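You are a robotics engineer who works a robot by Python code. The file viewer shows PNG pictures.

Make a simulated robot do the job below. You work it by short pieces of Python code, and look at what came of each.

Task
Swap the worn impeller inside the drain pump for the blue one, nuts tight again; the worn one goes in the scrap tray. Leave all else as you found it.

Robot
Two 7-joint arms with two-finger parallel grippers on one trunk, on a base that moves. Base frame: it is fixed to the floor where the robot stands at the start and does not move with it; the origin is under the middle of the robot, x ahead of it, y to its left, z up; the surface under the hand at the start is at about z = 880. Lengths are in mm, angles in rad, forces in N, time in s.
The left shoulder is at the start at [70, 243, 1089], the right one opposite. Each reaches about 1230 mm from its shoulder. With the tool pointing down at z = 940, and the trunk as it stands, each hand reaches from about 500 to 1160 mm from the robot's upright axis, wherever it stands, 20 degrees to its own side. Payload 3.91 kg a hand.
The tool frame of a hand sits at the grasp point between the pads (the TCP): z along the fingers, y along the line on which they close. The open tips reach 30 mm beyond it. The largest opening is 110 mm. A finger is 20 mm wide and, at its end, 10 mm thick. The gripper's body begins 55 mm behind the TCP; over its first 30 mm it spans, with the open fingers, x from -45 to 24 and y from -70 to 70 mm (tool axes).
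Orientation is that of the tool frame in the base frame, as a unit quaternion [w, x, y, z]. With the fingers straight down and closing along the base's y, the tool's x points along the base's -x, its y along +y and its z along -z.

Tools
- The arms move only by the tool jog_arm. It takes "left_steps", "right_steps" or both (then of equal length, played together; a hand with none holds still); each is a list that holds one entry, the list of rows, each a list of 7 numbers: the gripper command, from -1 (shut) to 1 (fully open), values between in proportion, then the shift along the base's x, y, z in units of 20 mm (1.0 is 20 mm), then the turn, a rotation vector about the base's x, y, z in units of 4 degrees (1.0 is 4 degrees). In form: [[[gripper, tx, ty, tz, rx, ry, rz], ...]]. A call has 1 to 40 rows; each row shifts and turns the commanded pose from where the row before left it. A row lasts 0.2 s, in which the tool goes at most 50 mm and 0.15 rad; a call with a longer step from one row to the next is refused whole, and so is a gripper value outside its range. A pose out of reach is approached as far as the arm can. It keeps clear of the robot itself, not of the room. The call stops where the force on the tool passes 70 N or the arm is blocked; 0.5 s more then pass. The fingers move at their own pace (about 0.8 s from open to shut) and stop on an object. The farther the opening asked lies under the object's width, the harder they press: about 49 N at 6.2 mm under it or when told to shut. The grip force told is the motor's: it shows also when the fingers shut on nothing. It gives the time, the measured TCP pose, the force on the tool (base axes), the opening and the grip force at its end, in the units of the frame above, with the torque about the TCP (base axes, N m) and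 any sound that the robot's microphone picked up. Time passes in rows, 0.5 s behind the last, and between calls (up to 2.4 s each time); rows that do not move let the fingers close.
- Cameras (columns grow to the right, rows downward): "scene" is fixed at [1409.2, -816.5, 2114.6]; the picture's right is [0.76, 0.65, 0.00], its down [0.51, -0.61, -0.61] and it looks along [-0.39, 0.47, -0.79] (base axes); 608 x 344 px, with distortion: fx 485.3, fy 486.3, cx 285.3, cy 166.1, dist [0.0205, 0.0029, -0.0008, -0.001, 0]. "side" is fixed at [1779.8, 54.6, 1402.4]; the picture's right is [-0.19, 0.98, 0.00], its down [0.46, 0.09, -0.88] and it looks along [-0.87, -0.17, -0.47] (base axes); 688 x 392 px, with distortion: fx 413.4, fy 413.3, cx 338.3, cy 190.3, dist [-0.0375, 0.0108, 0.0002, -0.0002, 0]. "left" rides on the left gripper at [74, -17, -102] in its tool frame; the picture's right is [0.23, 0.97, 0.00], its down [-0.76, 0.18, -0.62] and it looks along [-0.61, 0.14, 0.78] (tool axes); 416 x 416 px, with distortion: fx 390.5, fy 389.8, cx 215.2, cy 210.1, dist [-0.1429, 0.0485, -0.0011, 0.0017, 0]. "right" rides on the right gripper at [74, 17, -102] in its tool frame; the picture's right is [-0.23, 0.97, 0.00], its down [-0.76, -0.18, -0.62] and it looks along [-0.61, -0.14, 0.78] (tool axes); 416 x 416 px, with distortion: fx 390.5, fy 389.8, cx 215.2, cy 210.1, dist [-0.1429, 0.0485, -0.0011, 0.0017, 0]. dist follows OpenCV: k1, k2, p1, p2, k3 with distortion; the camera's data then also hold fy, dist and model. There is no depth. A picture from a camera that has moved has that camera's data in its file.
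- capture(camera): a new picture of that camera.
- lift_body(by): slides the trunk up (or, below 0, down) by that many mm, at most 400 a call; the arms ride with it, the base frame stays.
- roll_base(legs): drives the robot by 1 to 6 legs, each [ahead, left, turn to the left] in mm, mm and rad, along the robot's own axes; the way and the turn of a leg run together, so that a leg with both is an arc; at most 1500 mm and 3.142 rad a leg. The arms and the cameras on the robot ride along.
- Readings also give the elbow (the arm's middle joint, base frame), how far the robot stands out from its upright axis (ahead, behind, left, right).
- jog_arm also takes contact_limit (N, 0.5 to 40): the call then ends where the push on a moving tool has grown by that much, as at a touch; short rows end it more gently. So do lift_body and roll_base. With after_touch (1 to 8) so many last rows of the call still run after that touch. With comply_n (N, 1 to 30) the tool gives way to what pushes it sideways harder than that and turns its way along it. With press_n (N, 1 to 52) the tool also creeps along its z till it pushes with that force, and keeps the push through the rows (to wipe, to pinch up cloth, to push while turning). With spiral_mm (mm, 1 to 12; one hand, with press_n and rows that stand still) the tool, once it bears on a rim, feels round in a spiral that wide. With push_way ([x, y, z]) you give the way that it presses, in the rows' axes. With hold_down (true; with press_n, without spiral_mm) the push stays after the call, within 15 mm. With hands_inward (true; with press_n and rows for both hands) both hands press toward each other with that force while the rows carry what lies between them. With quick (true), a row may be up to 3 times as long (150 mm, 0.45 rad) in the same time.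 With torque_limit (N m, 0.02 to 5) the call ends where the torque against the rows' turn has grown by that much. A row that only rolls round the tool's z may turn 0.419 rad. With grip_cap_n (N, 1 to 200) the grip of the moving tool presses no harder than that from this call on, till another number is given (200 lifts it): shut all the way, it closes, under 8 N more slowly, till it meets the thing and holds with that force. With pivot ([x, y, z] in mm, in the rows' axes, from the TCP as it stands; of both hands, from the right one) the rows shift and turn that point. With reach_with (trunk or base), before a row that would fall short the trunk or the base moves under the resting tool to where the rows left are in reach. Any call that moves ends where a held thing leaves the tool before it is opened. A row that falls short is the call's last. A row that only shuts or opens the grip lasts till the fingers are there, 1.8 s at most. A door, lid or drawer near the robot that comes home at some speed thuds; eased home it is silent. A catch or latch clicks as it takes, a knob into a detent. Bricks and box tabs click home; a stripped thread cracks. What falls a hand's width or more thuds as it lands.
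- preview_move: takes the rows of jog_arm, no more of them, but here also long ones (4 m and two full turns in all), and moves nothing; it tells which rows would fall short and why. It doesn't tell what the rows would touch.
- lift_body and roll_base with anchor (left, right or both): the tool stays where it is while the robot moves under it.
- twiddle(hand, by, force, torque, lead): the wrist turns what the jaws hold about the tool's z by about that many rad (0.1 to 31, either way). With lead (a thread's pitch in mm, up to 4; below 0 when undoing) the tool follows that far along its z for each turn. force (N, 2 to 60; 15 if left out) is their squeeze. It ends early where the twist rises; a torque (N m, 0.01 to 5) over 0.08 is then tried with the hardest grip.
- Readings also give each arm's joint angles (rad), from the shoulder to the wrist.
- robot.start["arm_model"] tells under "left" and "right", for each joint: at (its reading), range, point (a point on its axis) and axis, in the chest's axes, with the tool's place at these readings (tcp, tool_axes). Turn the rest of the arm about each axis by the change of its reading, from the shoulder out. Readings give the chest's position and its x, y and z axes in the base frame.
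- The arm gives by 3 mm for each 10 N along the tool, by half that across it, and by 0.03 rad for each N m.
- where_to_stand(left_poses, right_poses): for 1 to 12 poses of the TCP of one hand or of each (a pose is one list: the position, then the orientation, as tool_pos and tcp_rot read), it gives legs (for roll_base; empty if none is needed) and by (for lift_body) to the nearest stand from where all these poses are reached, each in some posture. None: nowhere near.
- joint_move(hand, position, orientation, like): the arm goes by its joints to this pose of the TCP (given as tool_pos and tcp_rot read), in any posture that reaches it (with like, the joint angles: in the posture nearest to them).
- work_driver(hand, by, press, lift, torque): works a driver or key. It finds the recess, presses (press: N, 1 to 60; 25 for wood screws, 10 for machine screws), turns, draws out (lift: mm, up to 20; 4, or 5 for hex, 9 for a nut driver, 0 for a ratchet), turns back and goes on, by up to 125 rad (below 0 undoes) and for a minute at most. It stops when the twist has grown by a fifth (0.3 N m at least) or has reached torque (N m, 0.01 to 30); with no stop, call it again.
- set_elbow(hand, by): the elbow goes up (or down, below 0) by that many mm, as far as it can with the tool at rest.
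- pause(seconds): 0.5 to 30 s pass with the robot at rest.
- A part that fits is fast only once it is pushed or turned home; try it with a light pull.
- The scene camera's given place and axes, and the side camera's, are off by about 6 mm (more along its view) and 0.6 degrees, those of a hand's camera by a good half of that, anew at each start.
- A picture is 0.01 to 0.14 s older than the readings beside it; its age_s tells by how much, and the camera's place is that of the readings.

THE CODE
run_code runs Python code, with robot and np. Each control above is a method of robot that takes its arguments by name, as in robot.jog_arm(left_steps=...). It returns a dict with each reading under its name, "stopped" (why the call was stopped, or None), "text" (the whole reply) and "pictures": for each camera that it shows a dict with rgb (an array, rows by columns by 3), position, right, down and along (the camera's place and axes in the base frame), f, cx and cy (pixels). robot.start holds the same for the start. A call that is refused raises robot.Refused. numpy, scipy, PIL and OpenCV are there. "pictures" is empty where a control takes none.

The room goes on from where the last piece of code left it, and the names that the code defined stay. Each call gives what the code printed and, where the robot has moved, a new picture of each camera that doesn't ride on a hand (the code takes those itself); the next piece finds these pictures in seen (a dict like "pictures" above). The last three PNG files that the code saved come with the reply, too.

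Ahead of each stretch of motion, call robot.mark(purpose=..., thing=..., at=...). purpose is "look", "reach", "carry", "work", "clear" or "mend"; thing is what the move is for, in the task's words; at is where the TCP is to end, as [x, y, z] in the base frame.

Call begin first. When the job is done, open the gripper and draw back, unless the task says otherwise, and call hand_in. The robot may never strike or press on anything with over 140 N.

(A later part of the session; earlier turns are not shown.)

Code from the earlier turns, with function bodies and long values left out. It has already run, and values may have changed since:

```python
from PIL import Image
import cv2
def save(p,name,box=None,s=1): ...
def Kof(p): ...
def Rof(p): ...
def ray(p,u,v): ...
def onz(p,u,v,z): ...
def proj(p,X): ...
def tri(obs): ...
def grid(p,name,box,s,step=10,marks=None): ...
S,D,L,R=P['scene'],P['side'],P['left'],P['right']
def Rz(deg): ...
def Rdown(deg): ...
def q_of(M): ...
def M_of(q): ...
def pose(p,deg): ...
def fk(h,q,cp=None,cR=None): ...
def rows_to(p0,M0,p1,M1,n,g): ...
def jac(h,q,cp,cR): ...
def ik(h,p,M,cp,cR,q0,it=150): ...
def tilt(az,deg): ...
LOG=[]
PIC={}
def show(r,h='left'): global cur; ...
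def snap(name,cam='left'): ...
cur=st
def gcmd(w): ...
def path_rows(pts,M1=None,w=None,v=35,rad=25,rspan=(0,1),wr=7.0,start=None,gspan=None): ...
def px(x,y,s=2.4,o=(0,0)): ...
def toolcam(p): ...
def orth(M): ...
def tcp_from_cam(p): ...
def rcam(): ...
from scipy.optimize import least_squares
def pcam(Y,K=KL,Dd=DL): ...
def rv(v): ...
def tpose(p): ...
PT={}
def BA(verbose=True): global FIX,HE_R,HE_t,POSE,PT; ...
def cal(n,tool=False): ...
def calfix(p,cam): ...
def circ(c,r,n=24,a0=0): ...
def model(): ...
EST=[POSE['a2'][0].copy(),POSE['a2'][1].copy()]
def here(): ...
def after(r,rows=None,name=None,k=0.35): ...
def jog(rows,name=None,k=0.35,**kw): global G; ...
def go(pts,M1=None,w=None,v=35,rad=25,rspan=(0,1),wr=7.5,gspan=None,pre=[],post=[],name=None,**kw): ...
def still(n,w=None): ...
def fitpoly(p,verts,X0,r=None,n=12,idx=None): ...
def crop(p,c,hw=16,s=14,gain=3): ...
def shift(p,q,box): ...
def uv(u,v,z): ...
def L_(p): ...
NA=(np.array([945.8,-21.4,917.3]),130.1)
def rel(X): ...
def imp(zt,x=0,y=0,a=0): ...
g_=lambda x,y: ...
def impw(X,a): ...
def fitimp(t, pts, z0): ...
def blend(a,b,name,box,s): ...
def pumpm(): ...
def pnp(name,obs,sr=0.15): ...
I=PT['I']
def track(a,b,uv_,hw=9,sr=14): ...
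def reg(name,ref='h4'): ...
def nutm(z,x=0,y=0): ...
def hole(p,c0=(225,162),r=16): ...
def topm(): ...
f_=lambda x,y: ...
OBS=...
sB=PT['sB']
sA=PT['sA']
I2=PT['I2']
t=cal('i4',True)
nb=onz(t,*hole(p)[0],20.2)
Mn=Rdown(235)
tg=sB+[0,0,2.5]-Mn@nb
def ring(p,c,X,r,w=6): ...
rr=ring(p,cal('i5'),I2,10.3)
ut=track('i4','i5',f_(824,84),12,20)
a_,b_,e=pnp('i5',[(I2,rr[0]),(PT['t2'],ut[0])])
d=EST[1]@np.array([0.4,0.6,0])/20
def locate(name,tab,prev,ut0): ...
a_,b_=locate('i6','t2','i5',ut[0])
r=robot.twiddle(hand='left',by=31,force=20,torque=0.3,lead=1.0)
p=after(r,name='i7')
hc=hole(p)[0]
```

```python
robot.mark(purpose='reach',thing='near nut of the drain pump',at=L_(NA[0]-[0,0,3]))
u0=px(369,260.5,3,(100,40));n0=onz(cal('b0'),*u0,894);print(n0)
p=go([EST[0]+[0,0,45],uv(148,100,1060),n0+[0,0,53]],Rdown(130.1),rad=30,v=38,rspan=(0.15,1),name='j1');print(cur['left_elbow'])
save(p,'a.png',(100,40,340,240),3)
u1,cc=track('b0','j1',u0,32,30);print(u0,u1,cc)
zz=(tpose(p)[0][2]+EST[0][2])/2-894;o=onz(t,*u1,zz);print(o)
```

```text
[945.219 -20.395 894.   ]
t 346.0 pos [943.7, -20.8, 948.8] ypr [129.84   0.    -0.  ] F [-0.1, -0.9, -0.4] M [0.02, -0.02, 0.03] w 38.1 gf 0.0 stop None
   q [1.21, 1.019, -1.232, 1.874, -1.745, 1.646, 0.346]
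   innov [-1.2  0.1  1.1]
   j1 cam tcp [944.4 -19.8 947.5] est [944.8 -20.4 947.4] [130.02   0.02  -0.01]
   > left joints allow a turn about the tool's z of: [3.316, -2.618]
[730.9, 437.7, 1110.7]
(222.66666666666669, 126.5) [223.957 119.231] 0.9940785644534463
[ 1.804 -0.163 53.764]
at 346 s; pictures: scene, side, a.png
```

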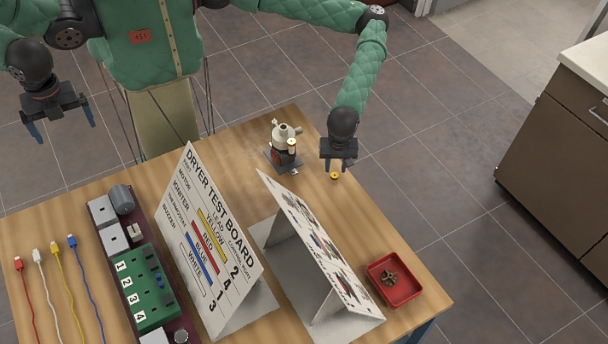

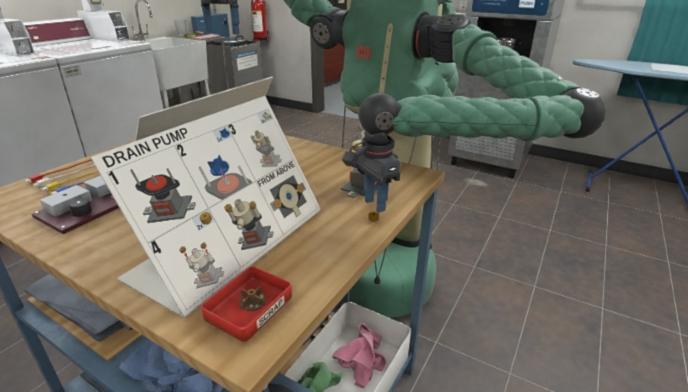

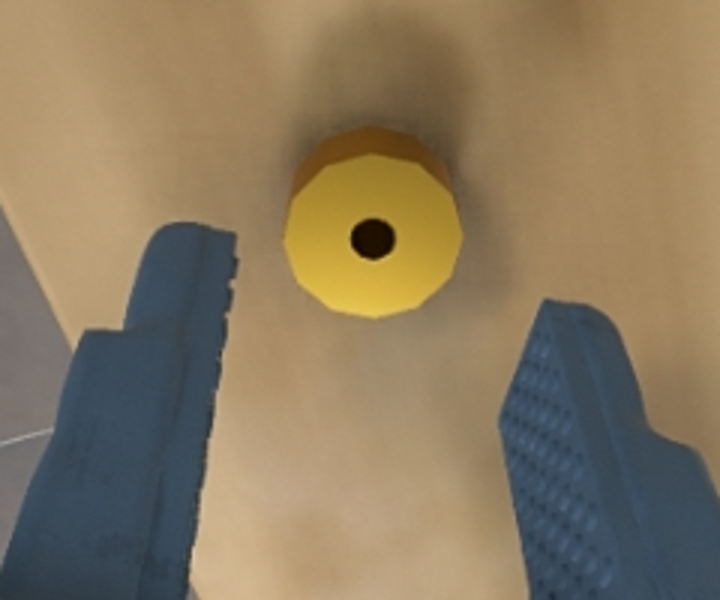

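```python
tg=EST[0]+EST[1]@np.array([o[0]-0.6,o[1]-0.3,zz-20.3])
p=go([tg],v=10,contact_limit=6,name='j2');assert not cur['stopped']
hh=hole(p);zn=(tpose(p)[0][2]+EST[0][2])/2-894;o=onz(t,*hh[0],zn);print(hh,o)
assert np.linalg.norm(o[:2])<2.5 and 13<hh[1][0]<17
d=EST[1]@np.array([o[0],o[1],0])/20
p=jog([[gcmd(31),*map(float,d),0,0,0]]+still(2,0),name='j3');print(hole(p),onz(t,*hole(p)[0],zn))
assert 23<cur['left_gripper_width']<25.5
robot.mark(purpose='carry',thing='near nut of the drain pump',at=L_([sA[0],sA[1],1041]))
p=go([uv(146,101,1085),uv(-25,55,1088),[sA[0],sA[1],1078]],Rdown(230),rad=60,v=38,wr=8.3,rspan=(0.15,1),name='j4')
print(hole(p),onz(t,*hole(p)[0],zn),cur['left_elbow'])
grid(p,'a.png',(136,20,416,230),4,10,proj(cal('j4'),topm()))
```

```text
t 347.7 pos [945.6, -20.3, 913.9] ypr [129.84   0.    -0.  ] F [-0.1, 0.6, -0.5] M [-0.03, 0.0, -0.03] w 38.1 gf 0.0 stop None
   q [1.173, 1.012, -1.248, 1.861, -1.778, 1.606, 0.337]
   innov [-0.4  0.6  0.6]
   j2 cam tcp [945.5 -20.5 915.2] est [945.8 -20.8 914.1] [129.96   0.03  -0.02]
   > left joints allow a turn about the tool's z of: [3.316, -2.618]
(array([226.251, 163.057]), (15.089646339416504, 17.588075637817383)) [ 0.154  0.433 20.341]
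t 348.6 pos [945.8, -20.0, 914.7] ypr [129.84   0.    -0.  ] F [0.9, 0.4, 1.3] M [0.03, 0.01, 0.01] w 24.2 gf 49.0 stop None
   q [1.173, 1.012, -1.248, 1.861, -1.778, 1.607, 0.337]
   innov [-0.2  0.9  1. ]
   j3 cam tcp [945.  -20.5 915.6] est [945.5 -20.9 914.5] [129.93   0.05  -0.02]
   > left_mean force: [1.33, 0.0, 1.35]
   > left joints allow a turn about the tool's z of: [3.316, -2.618]
(array([225.704, 161.956]), (15.086917877197266, 17.630123138427734)) [ 0.571  0.121 20.341]
t 353.2 pos [720.6, -46.4, 1076.4] ypr [-129.84    0.19    0.42] F [-0.5, 0.8, 0.4] M [0.0, 0.0, -0.02] w 24.2 gf 49.3 stop None
   q [1.33, 1.031, -1.148, 2.346, -1.511, 1.813, 2.574]
   innov [-0.9  0.4 -0.7]
   j4 cam tcp [ 718.   -46.4 1078.2] est [ 719.9  -46.7 1077.7] [-129.93    0.05    0.13]
   > left joints allow a turn about the tool's z of: [5.411, -0.349]
(array([225.716, 162.386]), (14.599629402160645, 18.417104721069336)) [ 0.392  0.17  20.341] [736.7, 439.1, 1150.5]
at 353 s; pictures: scene, side, a.png
```

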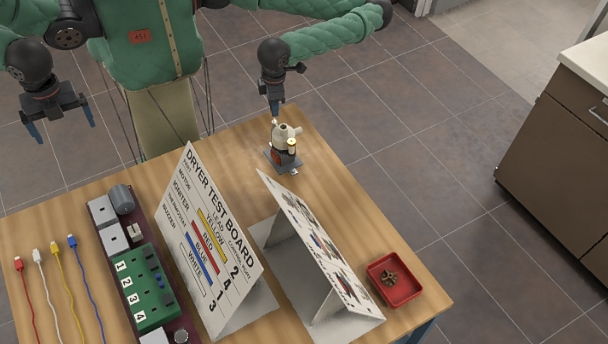

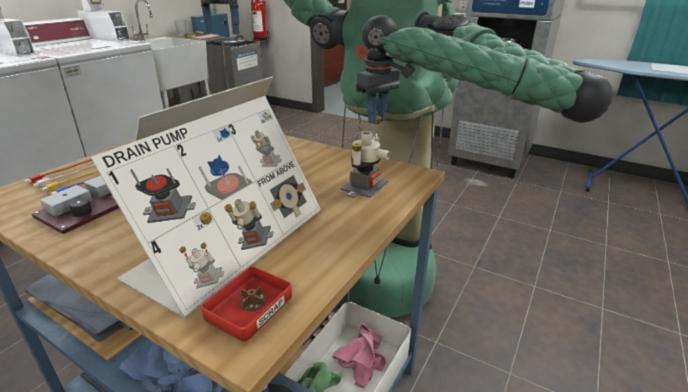

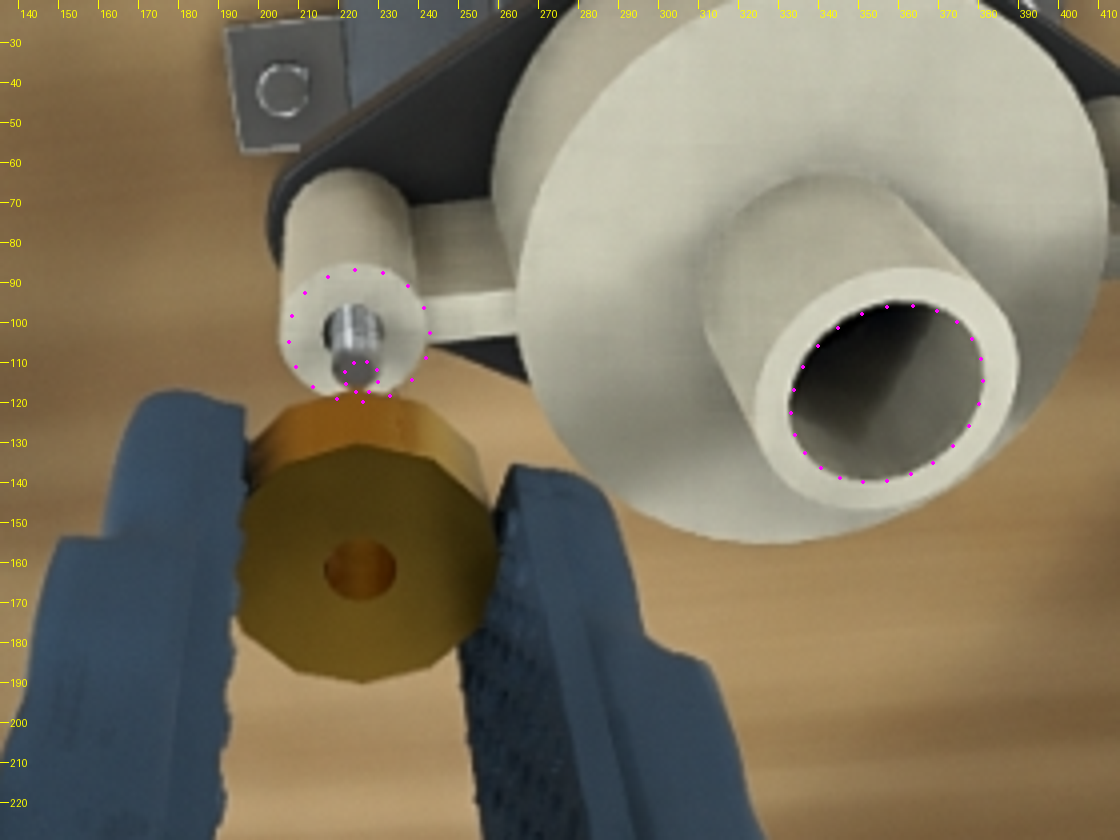

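```python
f_=lambda x,y: px(x,y,4,(136,20))
rr=ring(p,cal('j4'),I2,10.3);print(rr)
OBS+=[('j4','sA',*f_(356,370)),('j4','t1',*f_(283.5,90)),('j4','I2',*rr[0])]
BA();sB=PT['sB'];sA=PT['sA'];I2=PT['I2'];A=PT['A'];B=PT['B']
print(POSE['j4'][0],(sA-POSE['j4'][0])@POSE['j4'][1])
c=cal('j4');sA=onz(c,*f_(356,370),1012.9);I2=onz(c,*rr[0],I2[2]);print(sA,I2)
t=cal('j4',True);nb=onz(t,225.7,162.0,20.8);nb[2]=36.2
EST[0]=POSE['j4'][0].copy();EST[1]=POSE['j4'][1].copy();Mn=Rdown(230)
tg=sA+[0,0,2.5]-Mn@nb;print(tg)
p=go([tg],Mn,v=7,contact_limit=4,name='j5')
a_,b_=locate('j5','t1','j4',f_(283.5,90));print('stud',(sA-a_)@b_,'nut',nb)
grid(p,'a.png',(136,20,416,230),4,10,proj(cal('j5'),np.vstack([circ(I2,10.3),PT['t1'],circ(sA-[0,0,11.5],9,16)])))
```

```text
(array([357.166, 118.017]), np.float64(10.310715590144849), np.float64(0.03687324068238773))
he [-0.407 -4.074 -0.912 -0.18  -0.103  0.081] [0.444 0.265 0.679 0.066 0.119 0.096] fg [-0.452  0.763  0.053] cost 24.962467417887233
A [ 719.9  -46.2 1017.3] [0.3 0.4 0.9]
B [ 819.3  -83.5 1017.3] [0.4 0.4 1. ]
H [772.3 -66.2 993.7] [0.3 0.2 0.8]
I [ 772.3  -65.9 1030.9] [0.2 0.3 0.7]
I2 [ 772.2  -65.8 1030.9] [0.2 0.3 0.7]
c [636.7 153.7 878.5] [0.8 0.9 1.6]
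k1 [ 874.6 -295.3 1144.2] [1.3 1.  1.4]
k2 [ 928.3 -154.   884.5] [1.4 1.2 1.9]
sA [ 720.   -46.5 1013. ] [0.3 0.3 0.7]
sB [ 819.   -83.6 1012.4] [0.3 0.2 0.7]
sh [772.3 -66.2 992. ] [0.2 0.2 0.7]
t1 [709.6 -42.4 886. ] [0.3 0.3 1.2]
t2 [835.1 -89.5 886.1] [0.4 0.3 1.3]
[] [-0.3  0.2  0.2 -1.   0.5  0.  -0.8 -0.  -0.4  0.6  0.  -0.2 -0.6  0.3]
[ 719.294  -46.782 1077.41 ] [ 0.411  0.758 64.447]
[ 719.997  -46.442 1012.9  ] [ 772.249  -65.819 1030.922]
[ 719.663  -46.521 1051.6  ]
t 354.8 pos [720.1, -46.8, 1053.1] ypr [-129.84   -0.26   -0.01] F [-0.1, -0.5, -0.5] M [-0.02, 0.01, 0.02] w 24.2 gf 48.8 stop None
   q [1.293, 1.038, -1.164, 2.353, -1.566, 1.784, 2.564]
   innov [ 0.6 -0.5  1.9]
   j5 cam tcp [ 720.5  -47.2 1053.8] est [ 719.9  -46.7 1052.2] [-129.94   -0.08   -0.  ]
   > left joints allow a turn about the tool's z of: [5.411, -0.349]
(array([372.997, 146.294]), np.float64(10.357473824111995), np.float64(0.038579074025868465)) (array([202.325,  51.17 ]), 0.8037987533666621) [ 720.123  -46.787 1053.074] [-0.045  0.002  0.055 -0.036]
stud [ 0.064 -0.459 40.173] nut [ 0.276  0.205 36.2  ]
at 355 s; pictures: scene, side, a.png
```

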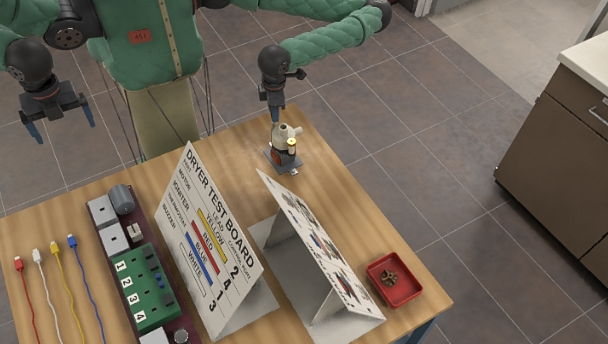

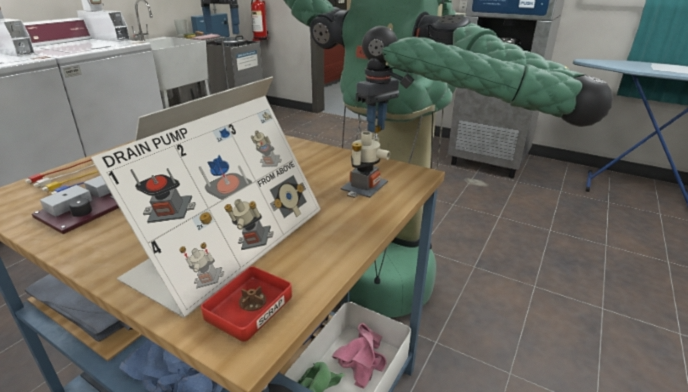

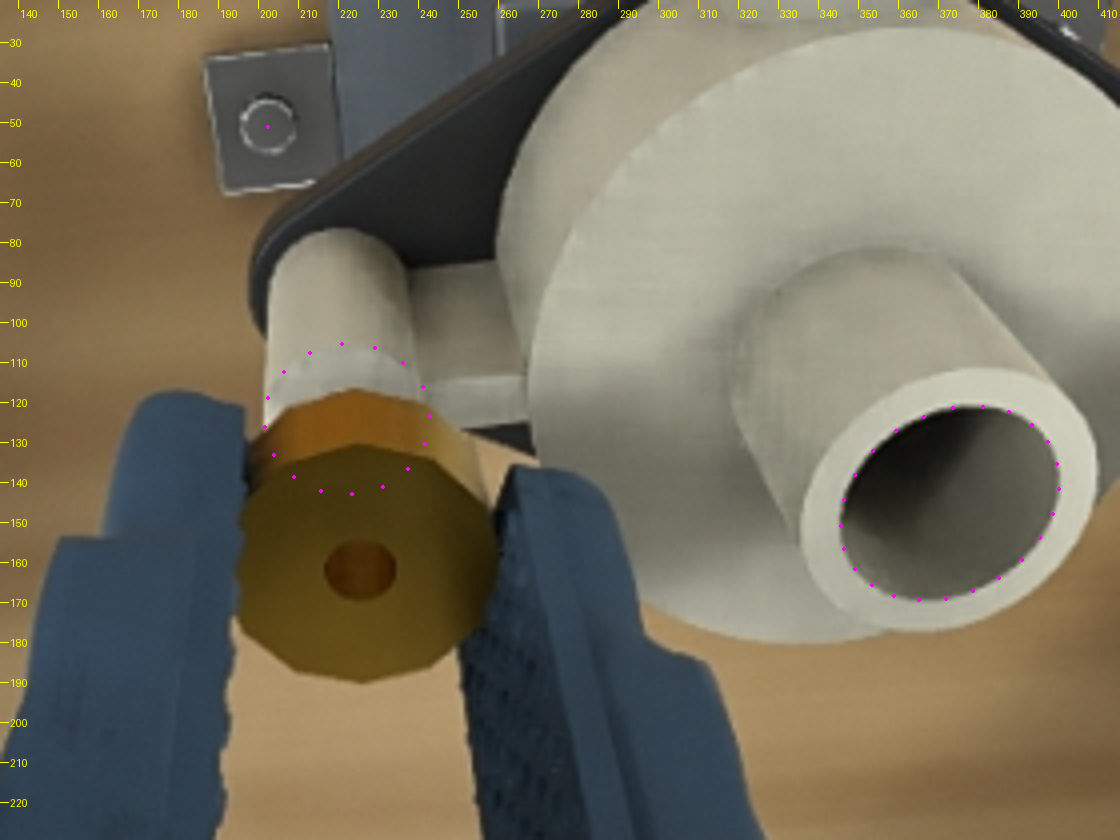

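```python
EST[0]=a_.copy();d=EST[1]@np.array([-0.25,-0.65,0])/20
robot.mark(purpose='work',thing='near nut of the drain pump',at=L_([sA[0],sA[1],1037.5]))
p=jog([[-1,float(d[0]),float(d[1]),-.05,0,0,0]]+[[-1,0,0,-.06,0,0,0]]*13,contact_limit=5,name='j6')
a_,b_=locate('j6','t1','j5',(202.3,51.2));print('stud',(sA-a_)@b_)
grid(p,'a.png',(136,20,416,230),4,10)
```

```text
t 357.7 pos [720.1, -47.4, 1041.1] ypr [-129.84   -0.15   -0.06] F [-1.4, -1.4, 1.3] M [-0.03, 0.06, 0.01] w 24.2 gf 48.9 stop stopped in row 12 (left hand): the force on the tool changed by as much as was asked; the commanded pose now lies on the row's line, as far along as the tool got
   q [1.274, 1.04, -1.173, 2.353, -1.587, 1.772, 2.56]
   j6 cam tcp [ 719.1  -48.4 1040.9] est [ 719.6  -47.9 1041. ] [-129.83   -0.17   -0.08]
   > left joints allow a turn about the tool's z of: [5.411, -0.349]
   > stopped in row 12 (left hand): the force on the tool changed by as much as was asked; the commanded pose now lies on the row's line, as far along as the tool got
(array([385.965, 162.474]), np.float64(10.326056987584565), np.float64(0.034562609351614704)) (array([203.004,  55.474]), 0.881307627650336) [ 719.509  -47.092 1040.857] [ 0.001  0.005 -0.043 -0.072]
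stud [ 0.76  -0.102 27.958]
at 358 s; pictures: scene, side, a.png
```

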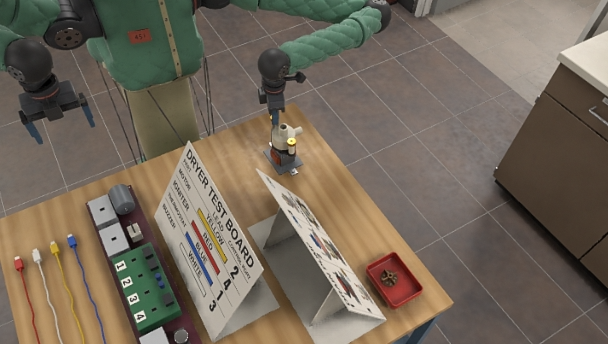

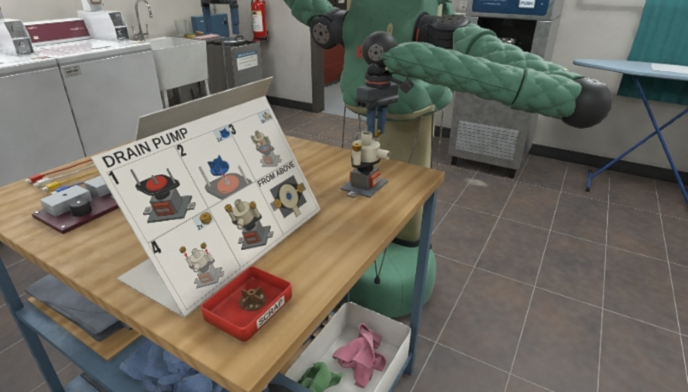

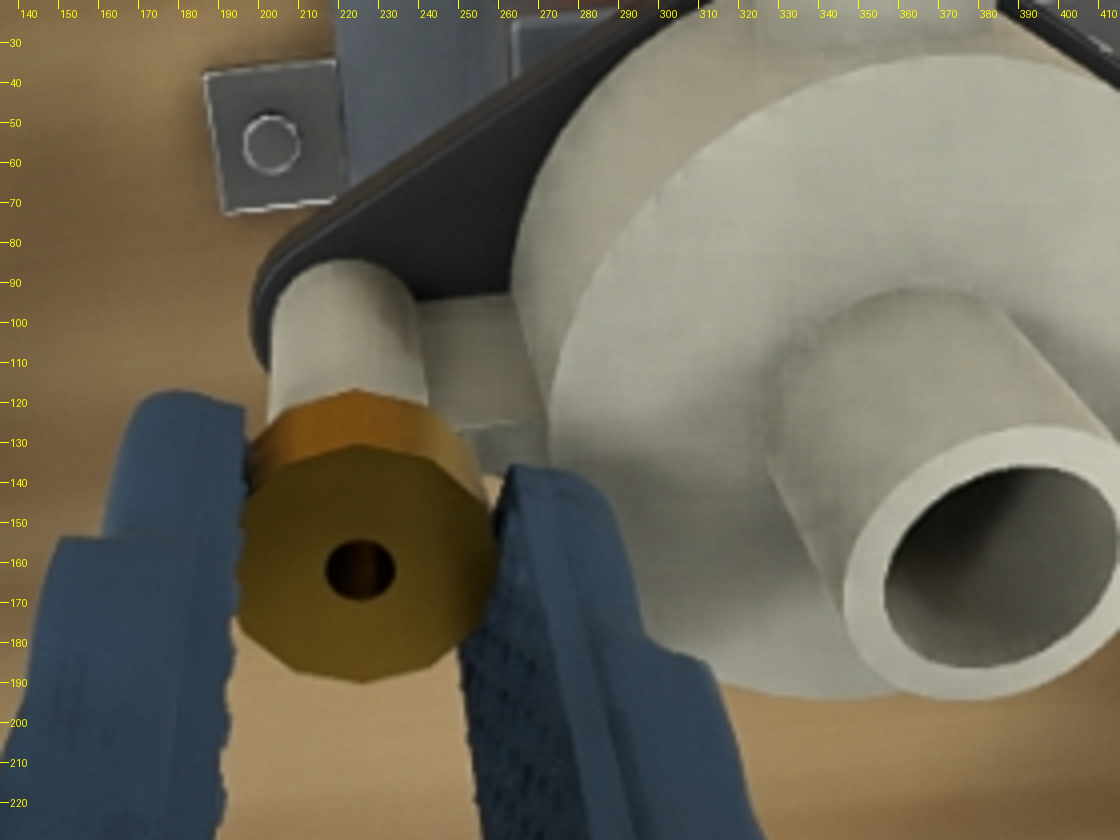

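```python
r=robot.twiddle(hand='left',by=31,force=20,torque=0.3,lead=1.0)
p=after(r,name='j7');G=gcmd(r['left_gripper_width']);print(r['left_elbow'])
grid(p,'a.png',(130,70,330,240),5,10,proj(t,nutm(20.2)))
hc=hole(p)[0];print(hc)
Image.fromarray(np.hstack([crop(PIC['a4'],(225,163.8)),crop(p,hc,gain=2)])).save('b.png')
```

```text
t 419.0 pos [719.6, -47.1, 1036.6] ypr [47.65  0.07 -0.41] F [-0.3, -0.1, 0.8] M [0.06, 0.02, -0.02] w 38.6 gf 0.0 stop the twist at the wrist rose to the torque asked for
   q [1.004, 0.958, -0.867, 2.354, -1.653, 1.939, -0.639]
   j7 cam tcp [ 719.6  -46.7 1036.6] est [ 719.6  -46.9 1036.6] [47.67  0.05 -0.38]
   > left_mean force: [0.21, 0.53, 0.37]
   > fingers rolled: 25.098
   > strokes: 10
   > stopped: the twist at the wrist rose to the torque asked for
[723.7, 423.3, 1050.1]
[224.734 165.897]
at 419 s; pictures: scene, side, a.png, b.png
```

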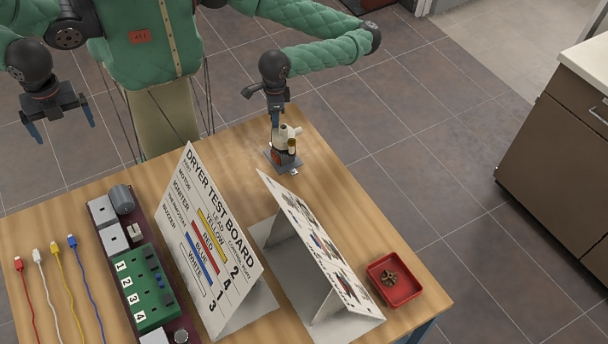

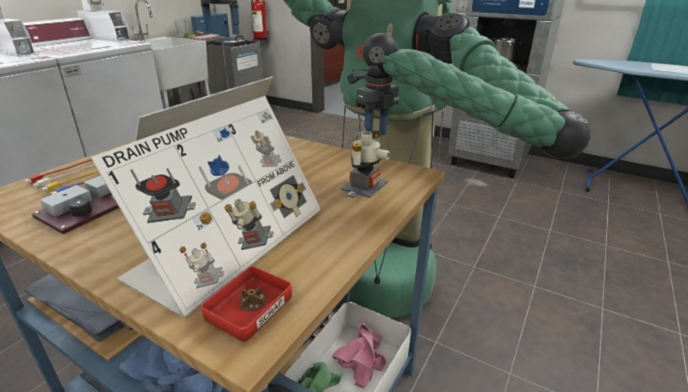

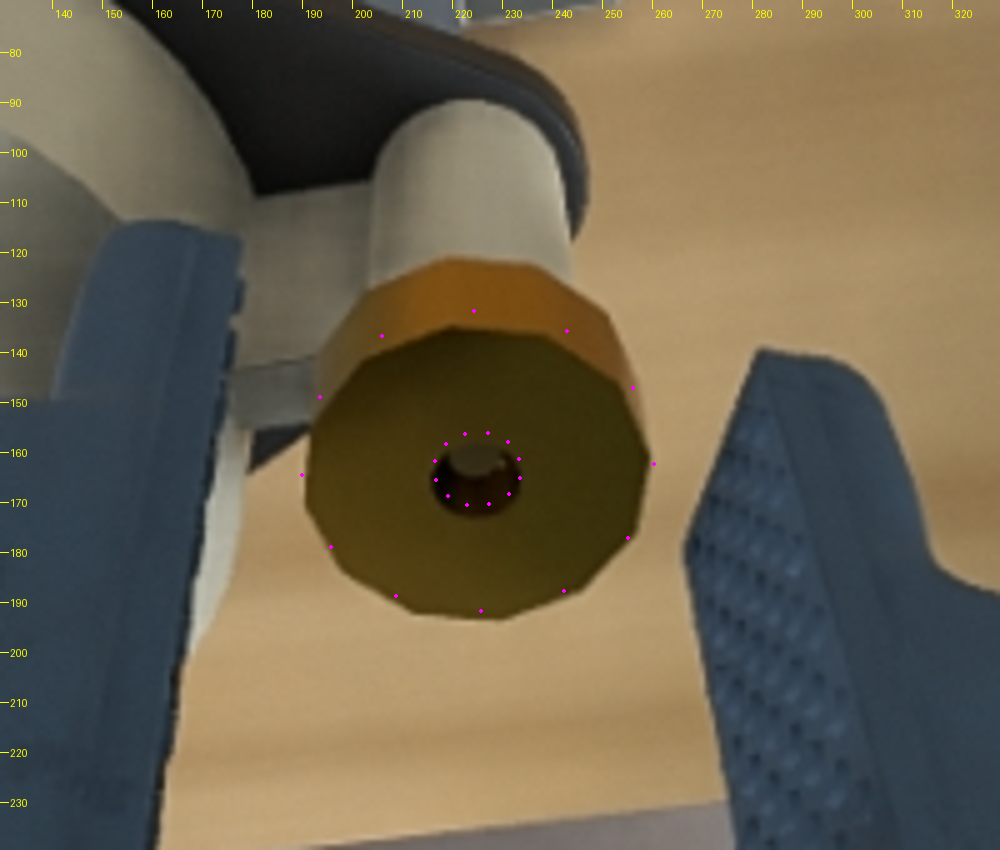

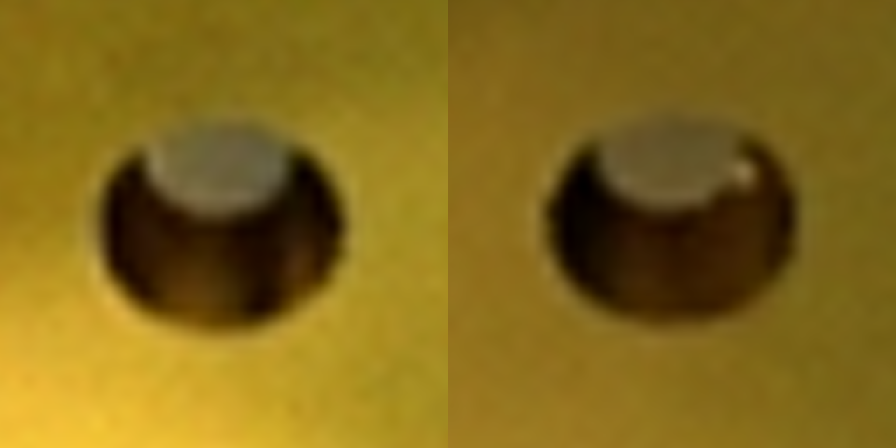

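```python
robot.mark(purpose='clear',thing='drain pump',at=[724,-72,1160])
p=go([EST[0]+[0,0,50],[724,-72,1160]],w=110,gspan=0.35,rad=25,v=30,name='k0')
grid(p,'a.png',(60,0,340,200),4,10,proj(cal('k0'),np.vstack([circ(A,13,12),circ(B,13,12),circ(I,14)])))
d_=robot.capture(camera='side')['pictures']['side'];s_=robot.capture(camera='scene')['pictures']['scene']
im=np.hstack([np.asarray(D['rgb'])[120:200,335:395],np.asarray(d_['rgb'])[120:200,335:395]]).astype(np.uint8)
Image.fromarray(im).resize((1200,800),Image.BICUBIC).save('b.png')
im=np.vstack([np.asarray(S['rgb'])[100:344,0:470],np.asarray(s_['rgb'])[100:344,0:470]]).astype(np.uint8)
Image.fromarray(im).resize((1081,1122),Image.BICUBIC).save('c.png')
print([l for r in LOG for l in r['text'].split('\n') if 'sound' in l.lower() or 'heard' in l.lower()])
```

```text
t 420.8 pos [723.3, -73.6, 1161.0] ypr [47.65  0.18 -0.45] F [0.4, 0.6, 0.3] M [0.03, 0.01, -0.02] w 109.5 gf 0.0 stop None
   q [1.56, 0.976, -1.222, 2.279, -1.354, 1.82, -0.576]
   innov [-0.5 -1.5  1. ]
   k0 cam tcp [ 723.8  -73.4 1161. ] est [ 723.8  -72.5 1160.4] [47.67  0.08 -0.4 ]
   > left joints allow a turn about the tool's z of: [2.443, -3.665]
[]
at 421 s; pictures: scene, side, a.png, b.png, c.png
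```

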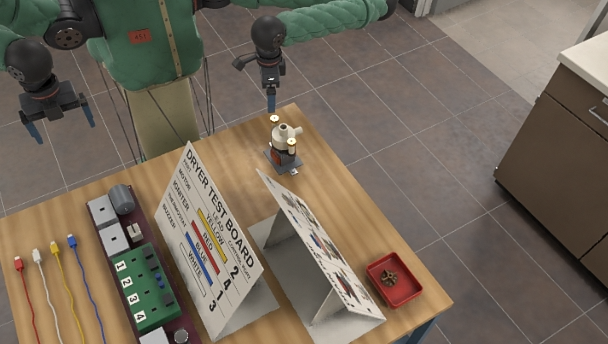

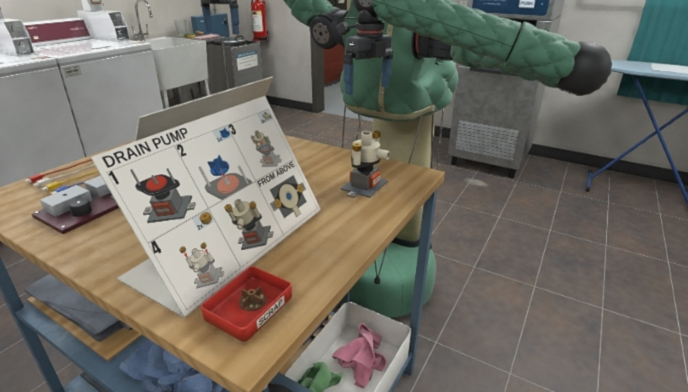

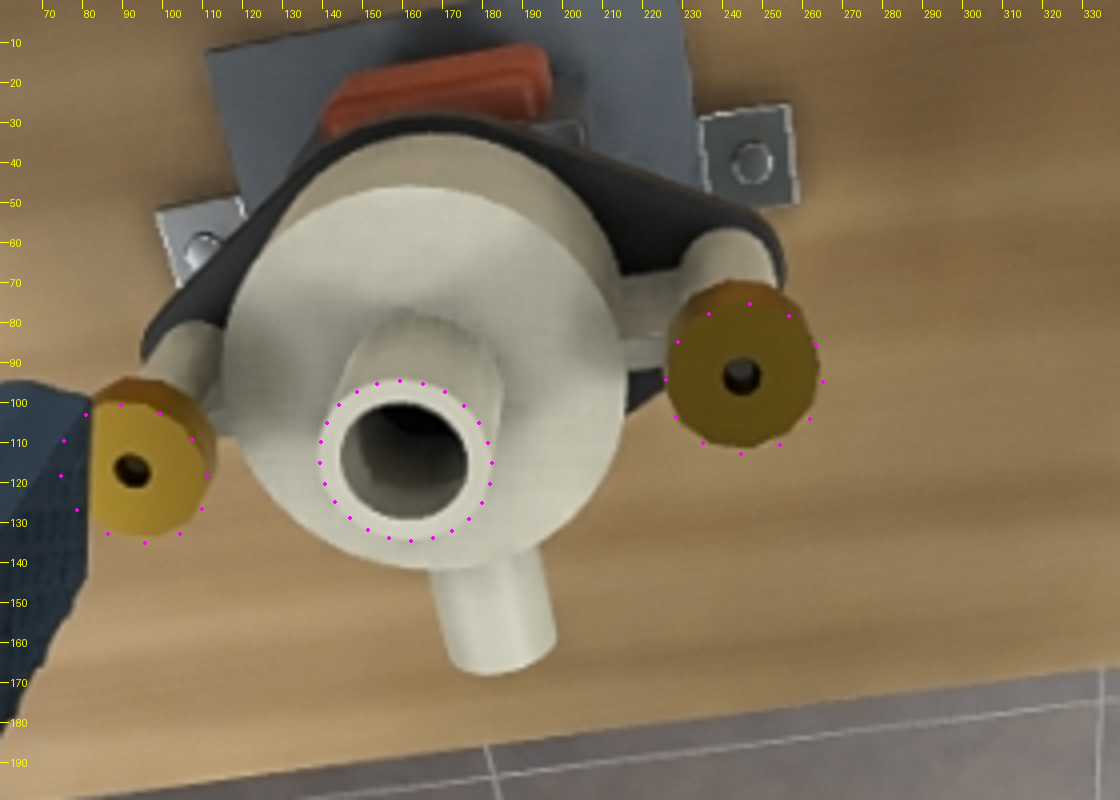

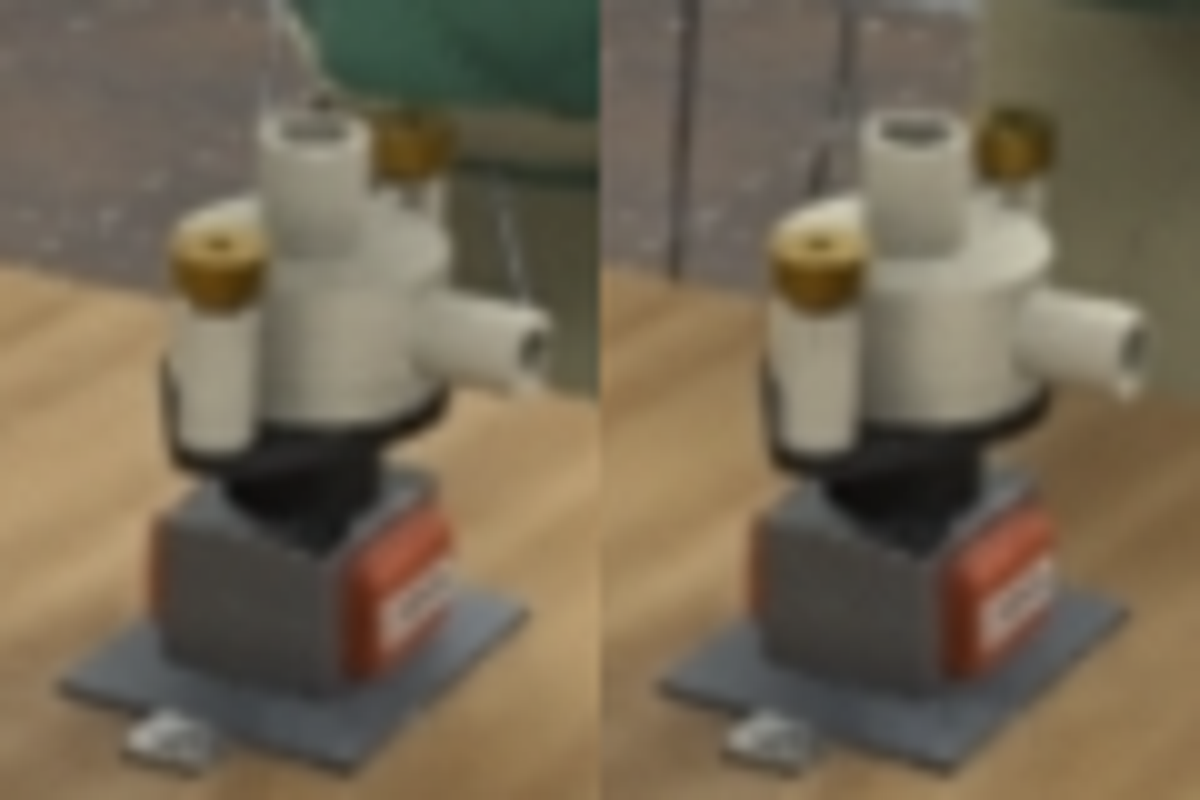

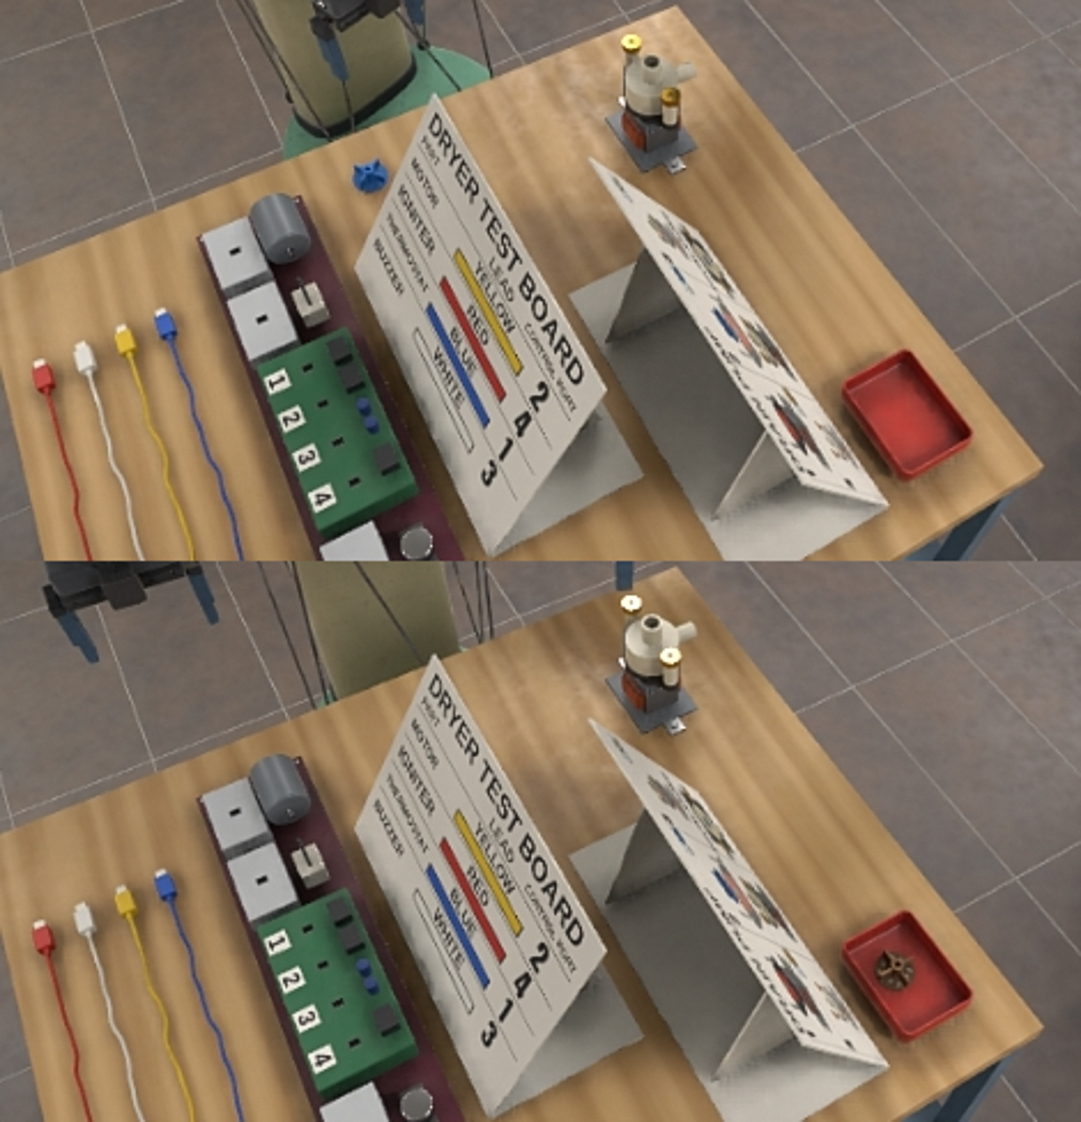

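Request:
hand_in()

```text
Handed in.
```

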